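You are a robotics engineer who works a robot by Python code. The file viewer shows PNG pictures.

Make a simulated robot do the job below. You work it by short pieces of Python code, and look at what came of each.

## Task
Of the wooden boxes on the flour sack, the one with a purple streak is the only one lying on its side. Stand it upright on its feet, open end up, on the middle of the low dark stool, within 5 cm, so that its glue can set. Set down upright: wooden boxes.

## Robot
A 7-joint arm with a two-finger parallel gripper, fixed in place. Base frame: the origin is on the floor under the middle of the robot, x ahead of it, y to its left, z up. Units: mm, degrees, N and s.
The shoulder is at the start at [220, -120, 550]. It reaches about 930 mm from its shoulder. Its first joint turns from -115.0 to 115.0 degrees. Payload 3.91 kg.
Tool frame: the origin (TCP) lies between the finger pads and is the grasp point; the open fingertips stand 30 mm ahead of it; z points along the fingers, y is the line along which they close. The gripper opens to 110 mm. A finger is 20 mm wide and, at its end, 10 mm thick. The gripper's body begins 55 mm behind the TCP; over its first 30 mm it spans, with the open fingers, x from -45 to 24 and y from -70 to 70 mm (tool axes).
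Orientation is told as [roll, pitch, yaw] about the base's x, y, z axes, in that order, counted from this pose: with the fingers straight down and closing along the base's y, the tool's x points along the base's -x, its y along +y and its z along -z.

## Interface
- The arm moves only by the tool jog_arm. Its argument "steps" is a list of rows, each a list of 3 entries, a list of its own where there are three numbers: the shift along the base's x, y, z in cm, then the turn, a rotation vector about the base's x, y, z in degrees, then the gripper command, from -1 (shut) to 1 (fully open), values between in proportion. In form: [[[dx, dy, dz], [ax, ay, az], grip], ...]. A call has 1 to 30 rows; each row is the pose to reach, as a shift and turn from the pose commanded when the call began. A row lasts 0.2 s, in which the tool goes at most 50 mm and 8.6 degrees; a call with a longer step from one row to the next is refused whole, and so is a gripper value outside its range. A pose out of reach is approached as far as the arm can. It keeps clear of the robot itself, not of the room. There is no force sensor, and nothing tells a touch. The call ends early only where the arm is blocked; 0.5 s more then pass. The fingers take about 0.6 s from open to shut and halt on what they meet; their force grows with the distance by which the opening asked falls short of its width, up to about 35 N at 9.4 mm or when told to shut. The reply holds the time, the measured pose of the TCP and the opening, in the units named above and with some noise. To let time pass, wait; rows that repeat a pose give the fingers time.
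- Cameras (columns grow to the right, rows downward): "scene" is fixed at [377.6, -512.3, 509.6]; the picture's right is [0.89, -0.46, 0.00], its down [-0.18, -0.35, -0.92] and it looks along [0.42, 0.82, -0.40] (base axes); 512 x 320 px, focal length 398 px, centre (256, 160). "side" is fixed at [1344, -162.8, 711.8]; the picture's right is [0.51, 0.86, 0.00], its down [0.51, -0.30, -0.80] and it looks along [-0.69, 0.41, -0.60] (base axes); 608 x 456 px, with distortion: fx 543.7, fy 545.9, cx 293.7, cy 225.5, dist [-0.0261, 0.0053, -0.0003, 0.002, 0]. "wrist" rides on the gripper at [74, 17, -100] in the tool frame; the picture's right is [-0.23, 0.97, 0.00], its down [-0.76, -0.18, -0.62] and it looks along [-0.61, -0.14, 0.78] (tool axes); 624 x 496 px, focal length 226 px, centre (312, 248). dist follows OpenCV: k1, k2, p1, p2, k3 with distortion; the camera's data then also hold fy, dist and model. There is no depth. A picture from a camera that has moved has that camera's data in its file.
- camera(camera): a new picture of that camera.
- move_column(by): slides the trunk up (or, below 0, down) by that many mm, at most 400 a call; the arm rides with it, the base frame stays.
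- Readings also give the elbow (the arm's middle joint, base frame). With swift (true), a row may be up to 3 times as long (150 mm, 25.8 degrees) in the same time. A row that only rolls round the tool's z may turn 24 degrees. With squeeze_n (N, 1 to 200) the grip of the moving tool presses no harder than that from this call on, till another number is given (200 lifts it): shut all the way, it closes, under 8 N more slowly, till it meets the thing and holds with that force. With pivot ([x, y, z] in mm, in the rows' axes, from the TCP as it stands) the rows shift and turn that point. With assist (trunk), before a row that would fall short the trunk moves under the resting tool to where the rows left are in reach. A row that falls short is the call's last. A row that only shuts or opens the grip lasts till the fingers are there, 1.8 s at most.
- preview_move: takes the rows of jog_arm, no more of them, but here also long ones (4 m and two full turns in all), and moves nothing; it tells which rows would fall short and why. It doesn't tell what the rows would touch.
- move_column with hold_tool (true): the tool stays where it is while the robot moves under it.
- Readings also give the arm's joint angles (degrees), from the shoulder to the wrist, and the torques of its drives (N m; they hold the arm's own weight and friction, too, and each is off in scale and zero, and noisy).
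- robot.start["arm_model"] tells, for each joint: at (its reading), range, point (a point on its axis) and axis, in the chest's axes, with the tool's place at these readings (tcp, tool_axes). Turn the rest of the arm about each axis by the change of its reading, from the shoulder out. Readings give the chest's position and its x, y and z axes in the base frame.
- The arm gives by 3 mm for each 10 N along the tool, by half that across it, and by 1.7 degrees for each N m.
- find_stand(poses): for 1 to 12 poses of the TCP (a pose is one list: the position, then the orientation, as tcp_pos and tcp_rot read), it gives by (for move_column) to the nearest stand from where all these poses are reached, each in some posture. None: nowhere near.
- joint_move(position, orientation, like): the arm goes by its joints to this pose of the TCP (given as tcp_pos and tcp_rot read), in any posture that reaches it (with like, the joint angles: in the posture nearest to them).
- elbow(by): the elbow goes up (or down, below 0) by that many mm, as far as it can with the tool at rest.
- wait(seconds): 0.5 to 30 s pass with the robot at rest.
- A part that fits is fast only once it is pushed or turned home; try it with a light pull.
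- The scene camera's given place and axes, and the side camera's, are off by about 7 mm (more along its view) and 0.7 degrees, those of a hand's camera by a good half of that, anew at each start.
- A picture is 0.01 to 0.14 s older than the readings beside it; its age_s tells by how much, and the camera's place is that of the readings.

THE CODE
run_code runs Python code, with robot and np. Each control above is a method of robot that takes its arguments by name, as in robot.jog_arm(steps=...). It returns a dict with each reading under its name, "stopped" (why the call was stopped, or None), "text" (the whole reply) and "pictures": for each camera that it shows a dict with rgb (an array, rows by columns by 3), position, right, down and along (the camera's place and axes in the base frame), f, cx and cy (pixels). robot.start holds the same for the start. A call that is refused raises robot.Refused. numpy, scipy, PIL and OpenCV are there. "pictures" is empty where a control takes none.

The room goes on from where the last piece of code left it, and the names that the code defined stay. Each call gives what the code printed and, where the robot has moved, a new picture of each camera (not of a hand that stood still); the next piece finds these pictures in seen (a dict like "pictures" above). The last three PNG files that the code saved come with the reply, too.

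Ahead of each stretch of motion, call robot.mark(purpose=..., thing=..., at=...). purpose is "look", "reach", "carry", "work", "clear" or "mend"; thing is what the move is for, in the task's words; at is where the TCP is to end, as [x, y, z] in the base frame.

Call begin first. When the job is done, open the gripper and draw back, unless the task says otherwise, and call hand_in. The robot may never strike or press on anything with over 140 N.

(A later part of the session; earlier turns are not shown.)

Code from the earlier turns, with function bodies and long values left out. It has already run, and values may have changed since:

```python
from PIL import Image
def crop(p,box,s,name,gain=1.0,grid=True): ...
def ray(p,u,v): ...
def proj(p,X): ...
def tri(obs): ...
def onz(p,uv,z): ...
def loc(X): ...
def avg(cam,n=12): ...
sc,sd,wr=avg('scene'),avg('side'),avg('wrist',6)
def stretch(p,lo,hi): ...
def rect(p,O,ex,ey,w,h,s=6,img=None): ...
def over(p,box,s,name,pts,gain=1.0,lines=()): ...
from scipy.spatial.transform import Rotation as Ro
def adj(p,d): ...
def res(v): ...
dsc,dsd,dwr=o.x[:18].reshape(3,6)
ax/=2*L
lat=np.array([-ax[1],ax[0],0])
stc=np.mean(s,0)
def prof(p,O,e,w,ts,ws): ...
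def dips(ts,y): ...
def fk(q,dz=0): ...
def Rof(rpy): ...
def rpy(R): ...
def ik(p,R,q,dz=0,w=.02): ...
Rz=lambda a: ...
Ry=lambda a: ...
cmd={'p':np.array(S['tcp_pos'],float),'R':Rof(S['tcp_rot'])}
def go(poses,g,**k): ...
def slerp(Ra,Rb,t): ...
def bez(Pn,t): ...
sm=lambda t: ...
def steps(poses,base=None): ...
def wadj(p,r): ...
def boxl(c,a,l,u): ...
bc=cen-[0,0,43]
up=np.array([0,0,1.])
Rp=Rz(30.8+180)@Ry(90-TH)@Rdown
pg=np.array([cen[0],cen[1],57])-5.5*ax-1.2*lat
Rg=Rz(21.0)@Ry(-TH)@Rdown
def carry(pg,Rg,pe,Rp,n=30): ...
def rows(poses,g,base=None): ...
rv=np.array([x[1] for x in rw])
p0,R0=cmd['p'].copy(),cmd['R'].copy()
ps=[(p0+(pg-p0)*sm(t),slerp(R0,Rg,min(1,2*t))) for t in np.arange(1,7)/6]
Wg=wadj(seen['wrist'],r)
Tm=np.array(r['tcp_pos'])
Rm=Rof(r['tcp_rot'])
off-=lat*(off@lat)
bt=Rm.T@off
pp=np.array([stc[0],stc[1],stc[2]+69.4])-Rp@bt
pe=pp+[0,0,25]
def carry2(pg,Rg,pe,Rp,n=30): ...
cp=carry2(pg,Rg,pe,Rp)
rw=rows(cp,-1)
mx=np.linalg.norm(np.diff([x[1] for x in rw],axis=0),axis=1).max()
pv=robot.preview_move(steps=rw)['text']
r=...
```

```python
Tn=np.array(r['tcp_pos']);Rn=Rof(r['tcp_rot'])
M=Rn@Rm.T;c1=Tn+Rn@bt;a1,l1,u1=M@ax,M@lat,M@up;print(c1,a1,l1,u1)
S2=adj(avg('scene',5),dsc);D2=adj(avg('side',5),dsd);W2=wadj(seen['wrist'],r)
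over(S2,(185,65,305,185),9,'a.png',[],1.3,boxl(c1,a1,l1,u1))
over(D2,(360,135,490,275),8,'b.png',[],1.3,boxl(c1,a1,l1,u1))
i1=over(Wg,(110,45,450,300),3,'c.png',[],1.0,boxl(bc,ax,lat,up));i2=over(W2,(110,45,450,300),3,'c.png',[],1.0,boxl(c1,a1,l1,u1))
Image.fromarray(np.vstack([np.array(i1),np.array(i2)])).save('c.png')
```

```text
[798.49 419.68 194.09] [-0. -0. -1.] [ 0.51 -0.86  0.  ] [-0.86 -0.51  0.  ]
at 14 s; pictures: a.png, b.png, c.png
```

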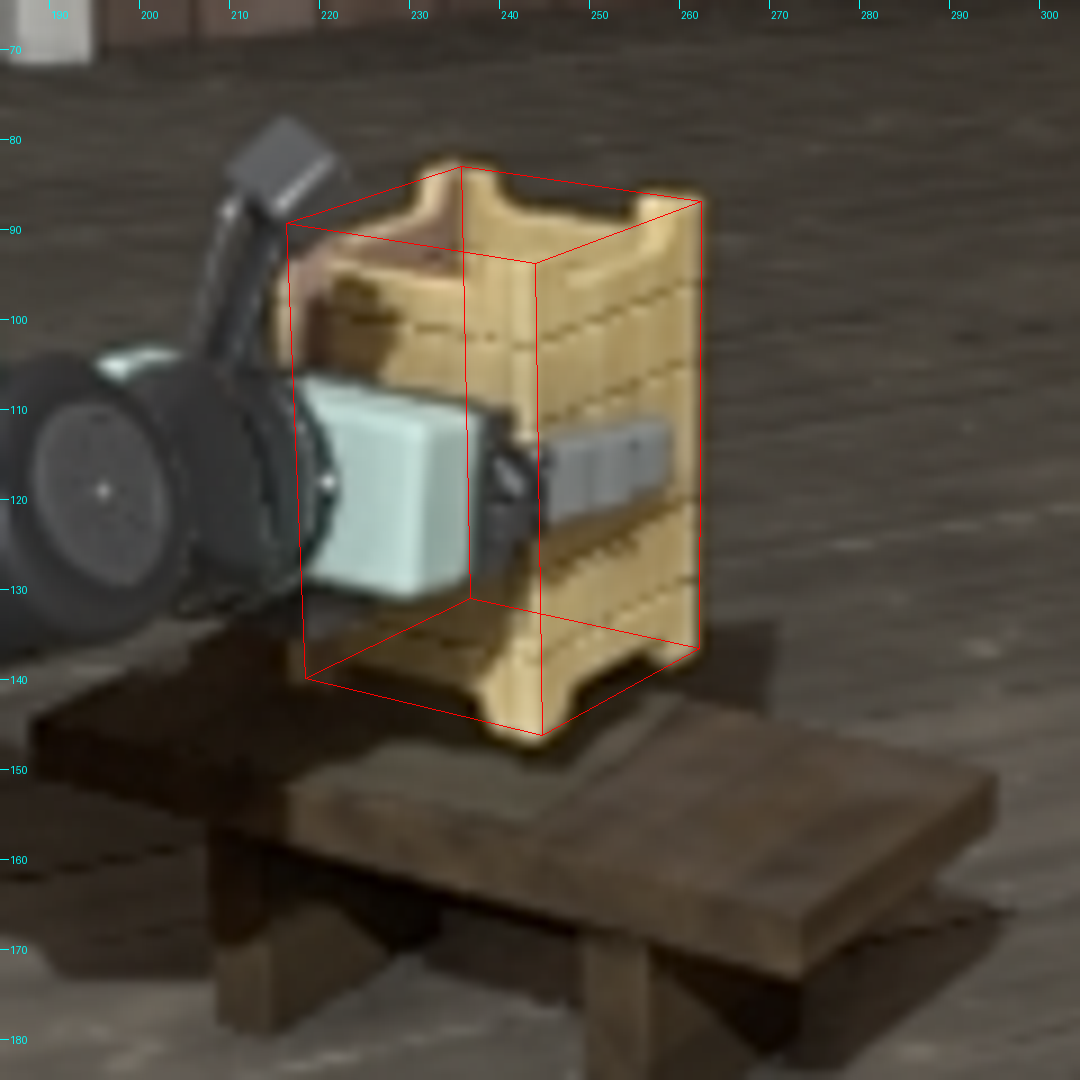

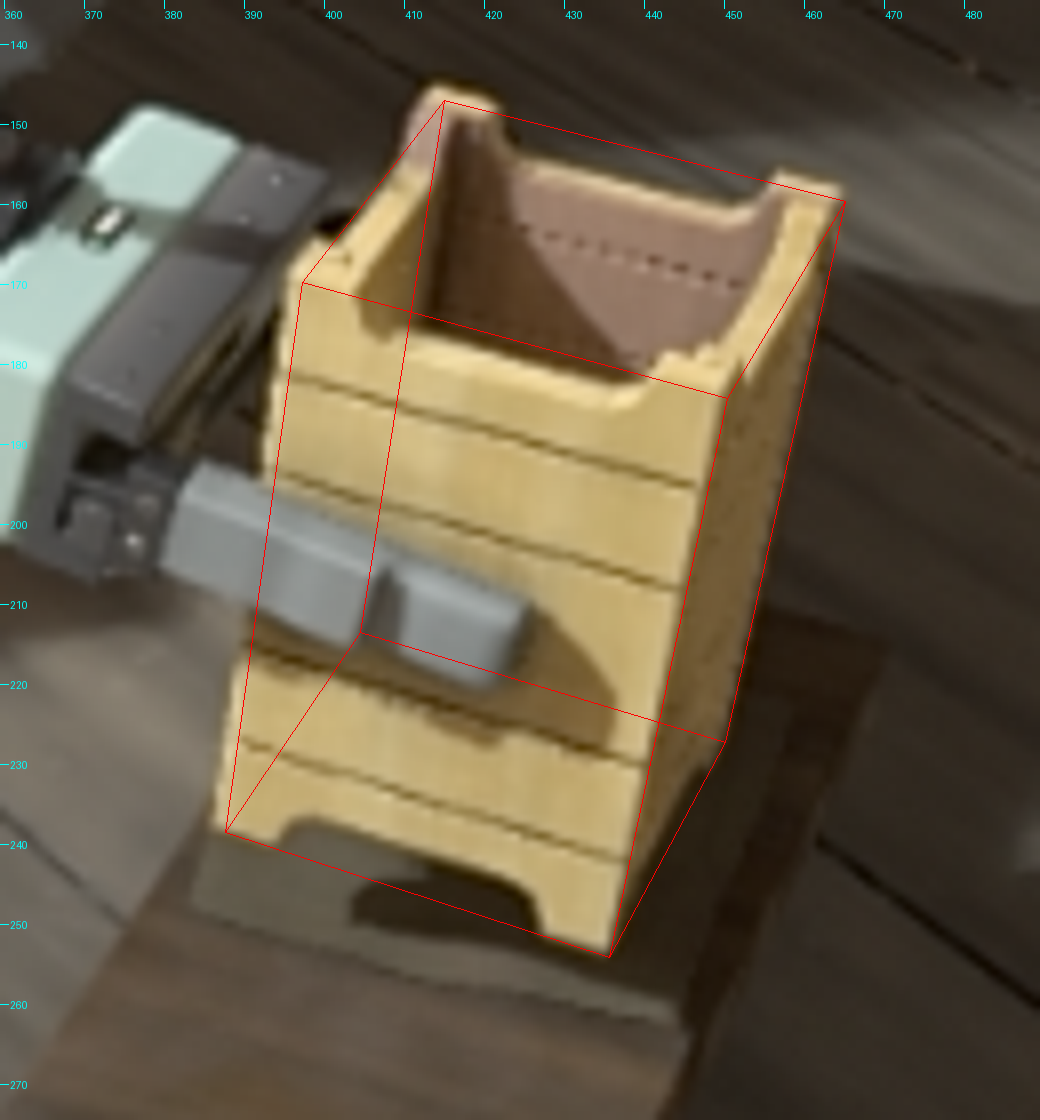

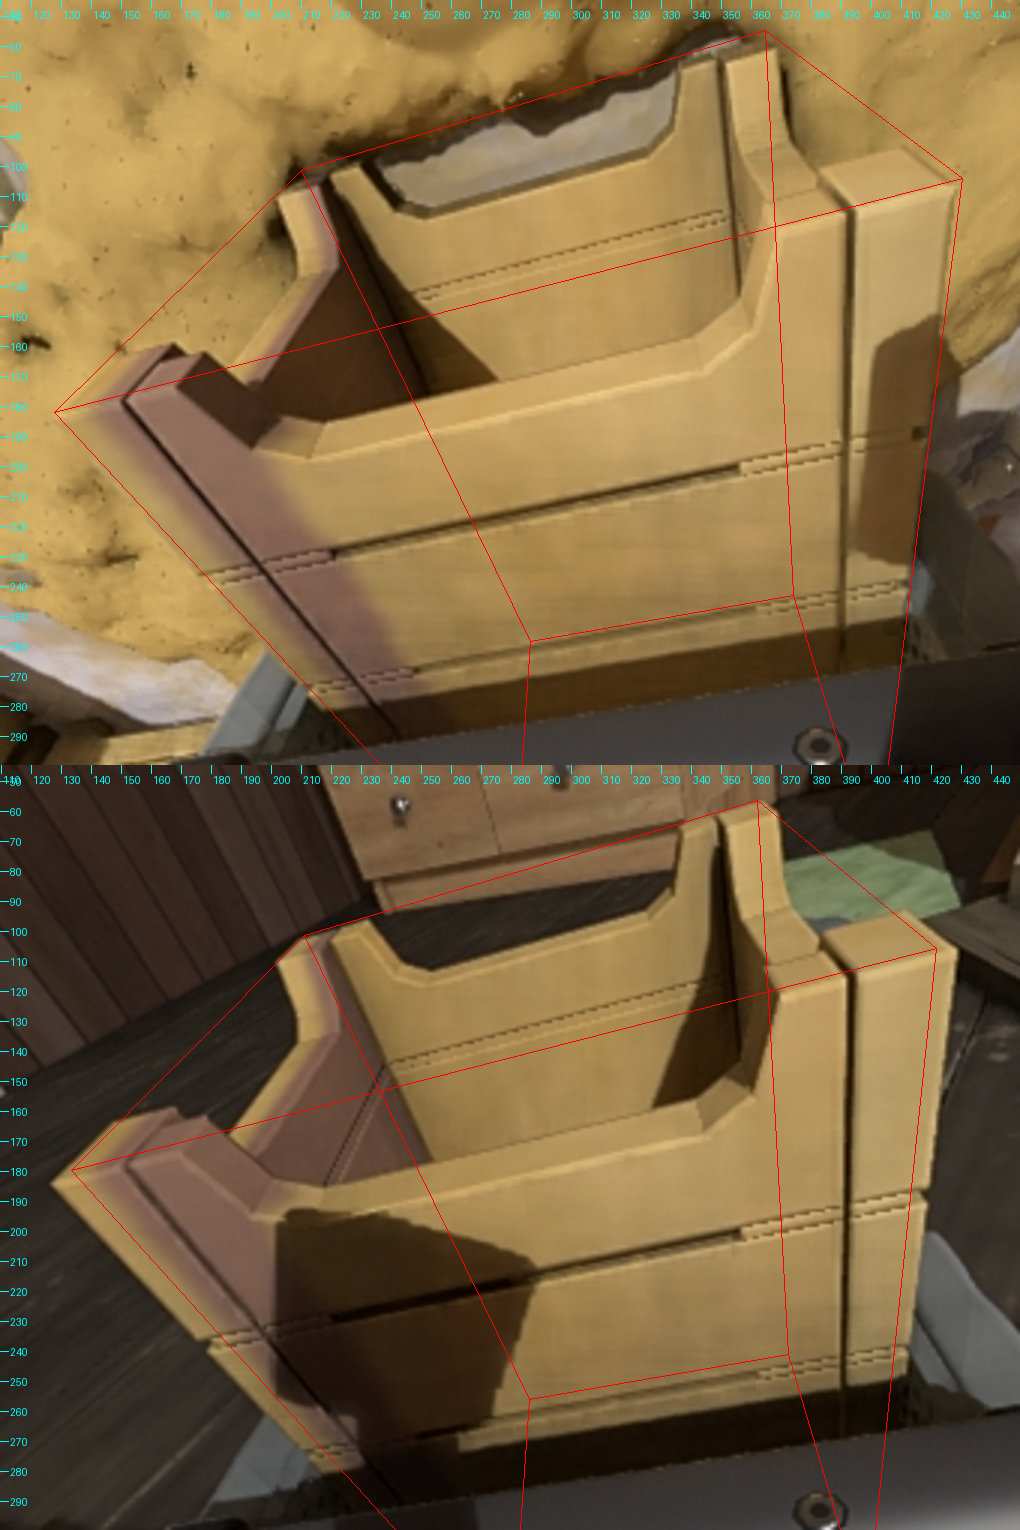

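```python
p0=cmd['p'].copy();pl=p0+[1,0.3,-27]
robot.mark(purpose='carry',thing='wooden box with a purple streak',at=pl.tolist())
r=go([(p0+(pl-p0)*t,Rp) for t in (.15,.42,.68,.85,.95,1)],-1)
Tn=np.array(r['tcp_pos']);Rn=Rof(r['tcp_rot']);M=Rn@Rm.T;c1=Tn+Rn@bt;a1,l1,u1=M@ax,M@lat,M@up;print(c1,c1[2]-69.4)
S2=adj(avg('scene',5),dsc);D2=adj(avg('side',5),dsd)
crop(S2,(185,75,305,195),9,'a.png',1.6)
crop(D2,(360,145,490,285),8,'b.png',1.6)
```

```text
clock: 15.8
tcp_pos: [784.3, 413.2, 177.9]
tcp_rot: [-1.8, 82.1, -150.7]
width: 87.8
joint angles: [-68.7, 103.3, -44.9, 55.4, -133.1, 39.2, 19.2]
joint torques: [-0.06, -21.76, -6.2, -2.05, 0.49, 0.29, -0.13]
elbow: [377.6, 209.6, 433.8]
joints allow a turn about the tool's z of: [190.0, -90.0]
trunk travel left (down, up): [-125.0, 865.0]
chest position: [220.6, 0.2, 549.5]
chest axes: [[1.0, 0.0, -0.0008], [0.0, 1.0, -0.0002], [0.0008, 0.0002, 1.0]]
[798.04 421.45 170.77] 101.3745411853308
at 16 s; pictures: scene, wrist, side, a.png, b.png
```

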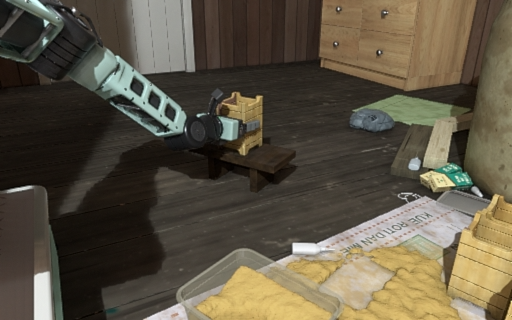

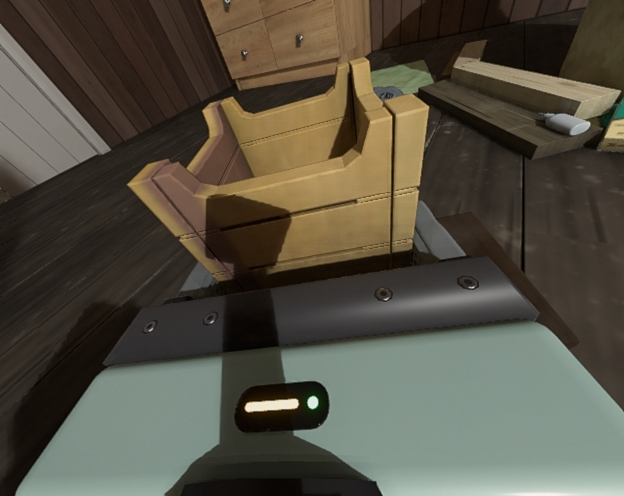

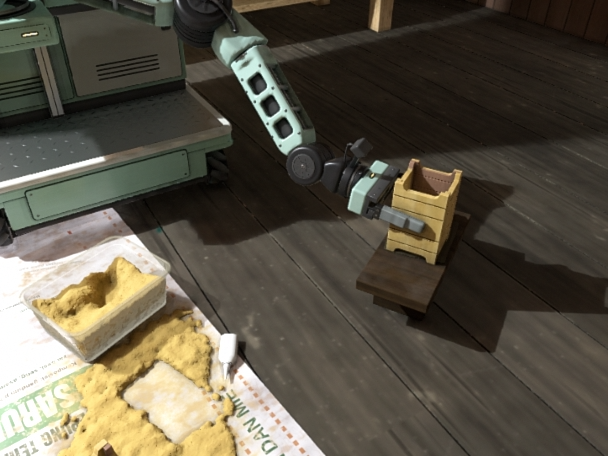

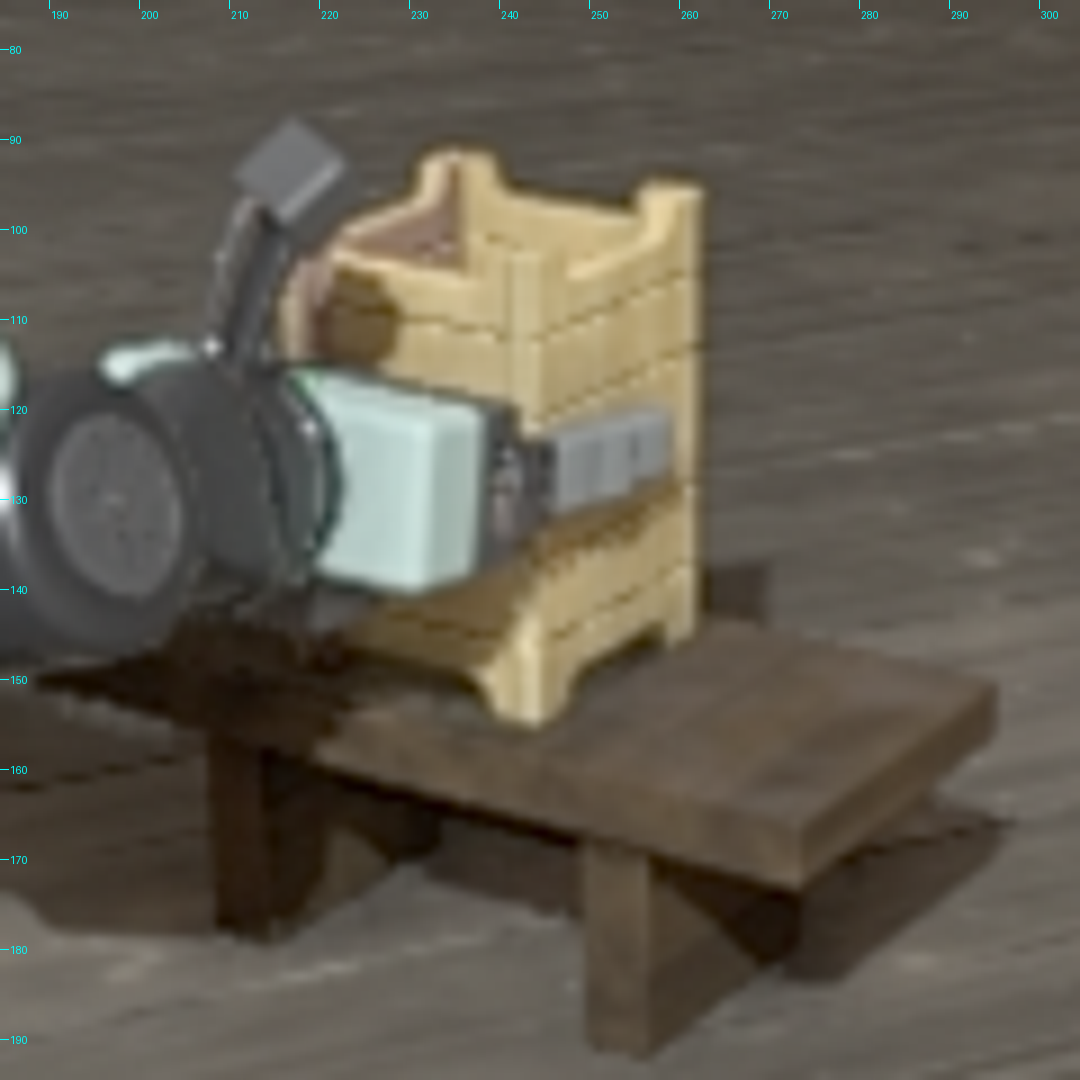

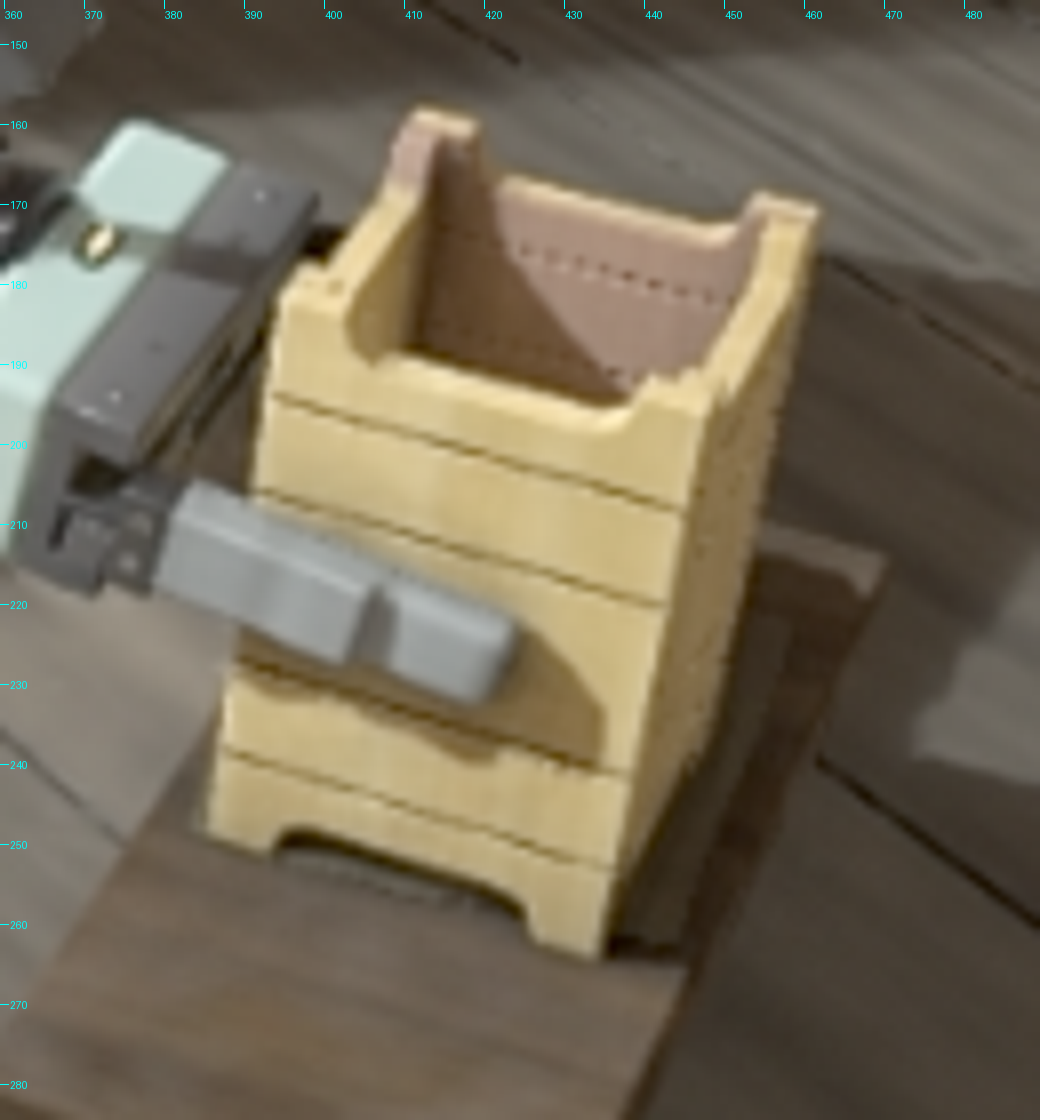

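```python
p0=cmd['p'].copy();h=np.array([np.cos(np.radians(30.8)),np.sin(np.radians(30.8)),0])
p1=p0+[0,0,3];pend=p1-h*150+[0,0,80]
robot.mark(purpose='clear',thing='wooden box with a purple streak',at=pend.tolist())
back=[(bez([p1,p1-h*70+[0,0,10],p1-h*120+[0,0,25],pend],sm(t)),Rp) for t in np.arange(1,9)/8]
ps=[(p1,Rp),(p1,Rp)]+back
print(robot.preview_move(steps=rows(ps,1))['text'])
r=go(ps,[-1]+[1]*9)
S2=adj(avg('scene',5),dsc);D2=adj(avg('side',5),dsd)
cf=np.array([stc[0],stc[1],stc[2]+70.5]);lf=np.array([h[1],-h[0],0])
over(S2,(175,75,305,195),8,'a.png',[],1.5,boxl(cf,up,lf,h))
over(D2,(345,145,490,325),6,'b.png',[],1.5,boxl(cf,up,lf,h))
d=lambda a,b:np.clip(np.abs(a['rgb']-b['rgb']).mean(2)*3,0,255).astype(np.uint8)
o=np.zeros((456,1120),np.uint8);o[:320,:512]=d(S2,sc);o[:,512:]=d(D2,sd);Image.fromarray(o).save('c.png')
```

```text
every row is in reach
clock: 18.5
tcp_pos: [655.4, 335.2, 257.7]
tcp_rot: [0.0, 81.6, -149.0]
width: 110.2
joint angles: [-88.3, 87.5, -41.9, 102.4, -142.6, 56.6, 37.4]
joint torques: [-0.49, -21.94, -8.49, -0.25, 1.24, 1.47, -0.26]
elbow: [256.7, 261.9, 542.0]
joints allow a turn about the tool's z of: [180.0, -40.0]
trunk travel left (down, up): [-125.0, 865.0]
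chest position: [220.0, -0.5, 552.0]
chest axes: [[1.0, 0.0, -0.0007], [0.0, 1.0, -0.0003], [0.0007, 0.0003, 1.0]]
at 18 s; pictures: scene, wrist, side, a.png, b.png, c.png
```

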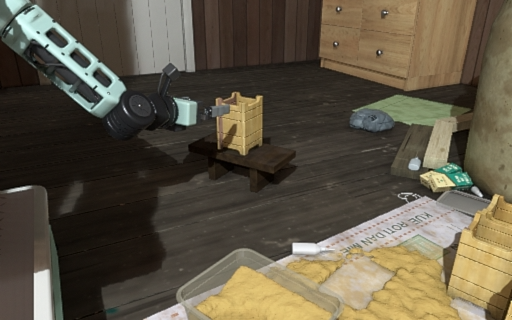

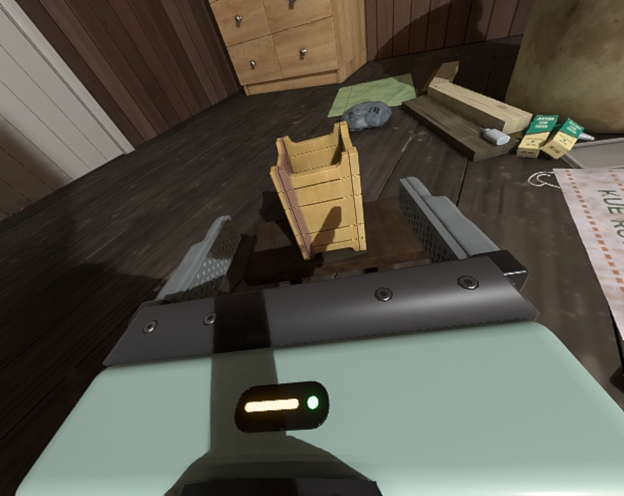

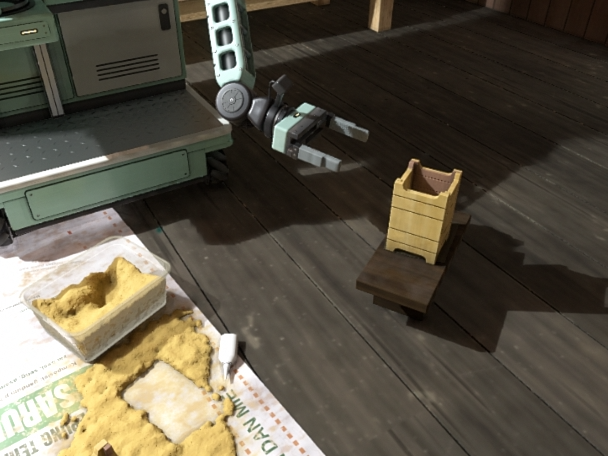

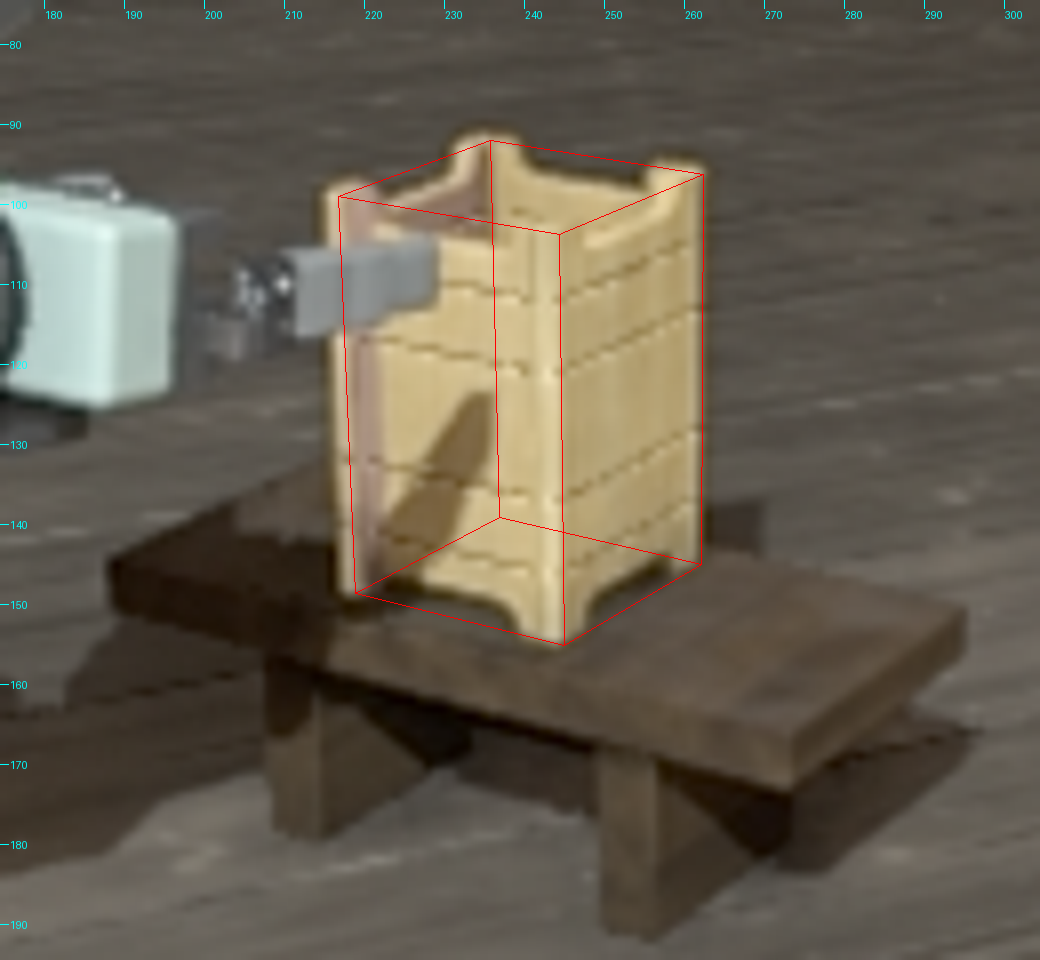

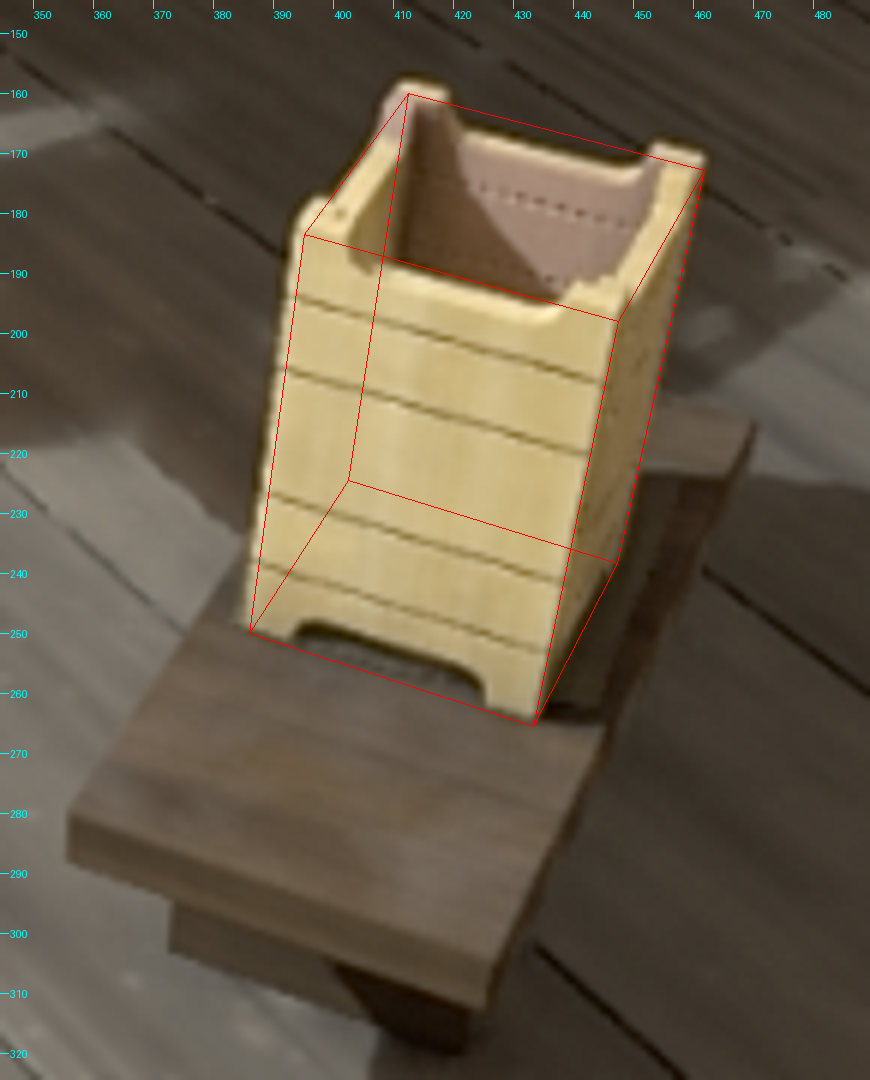

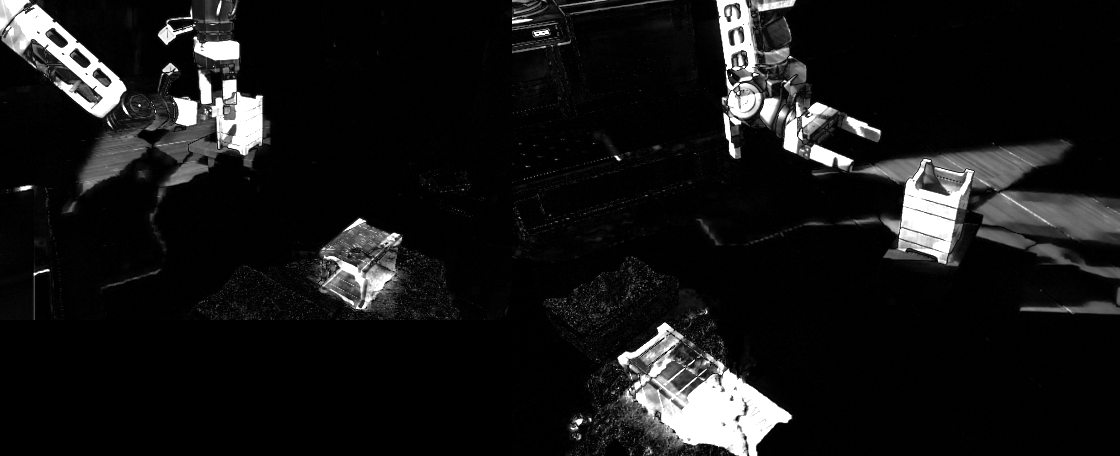

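Request:
hand_in()

```text
Handed in.
```

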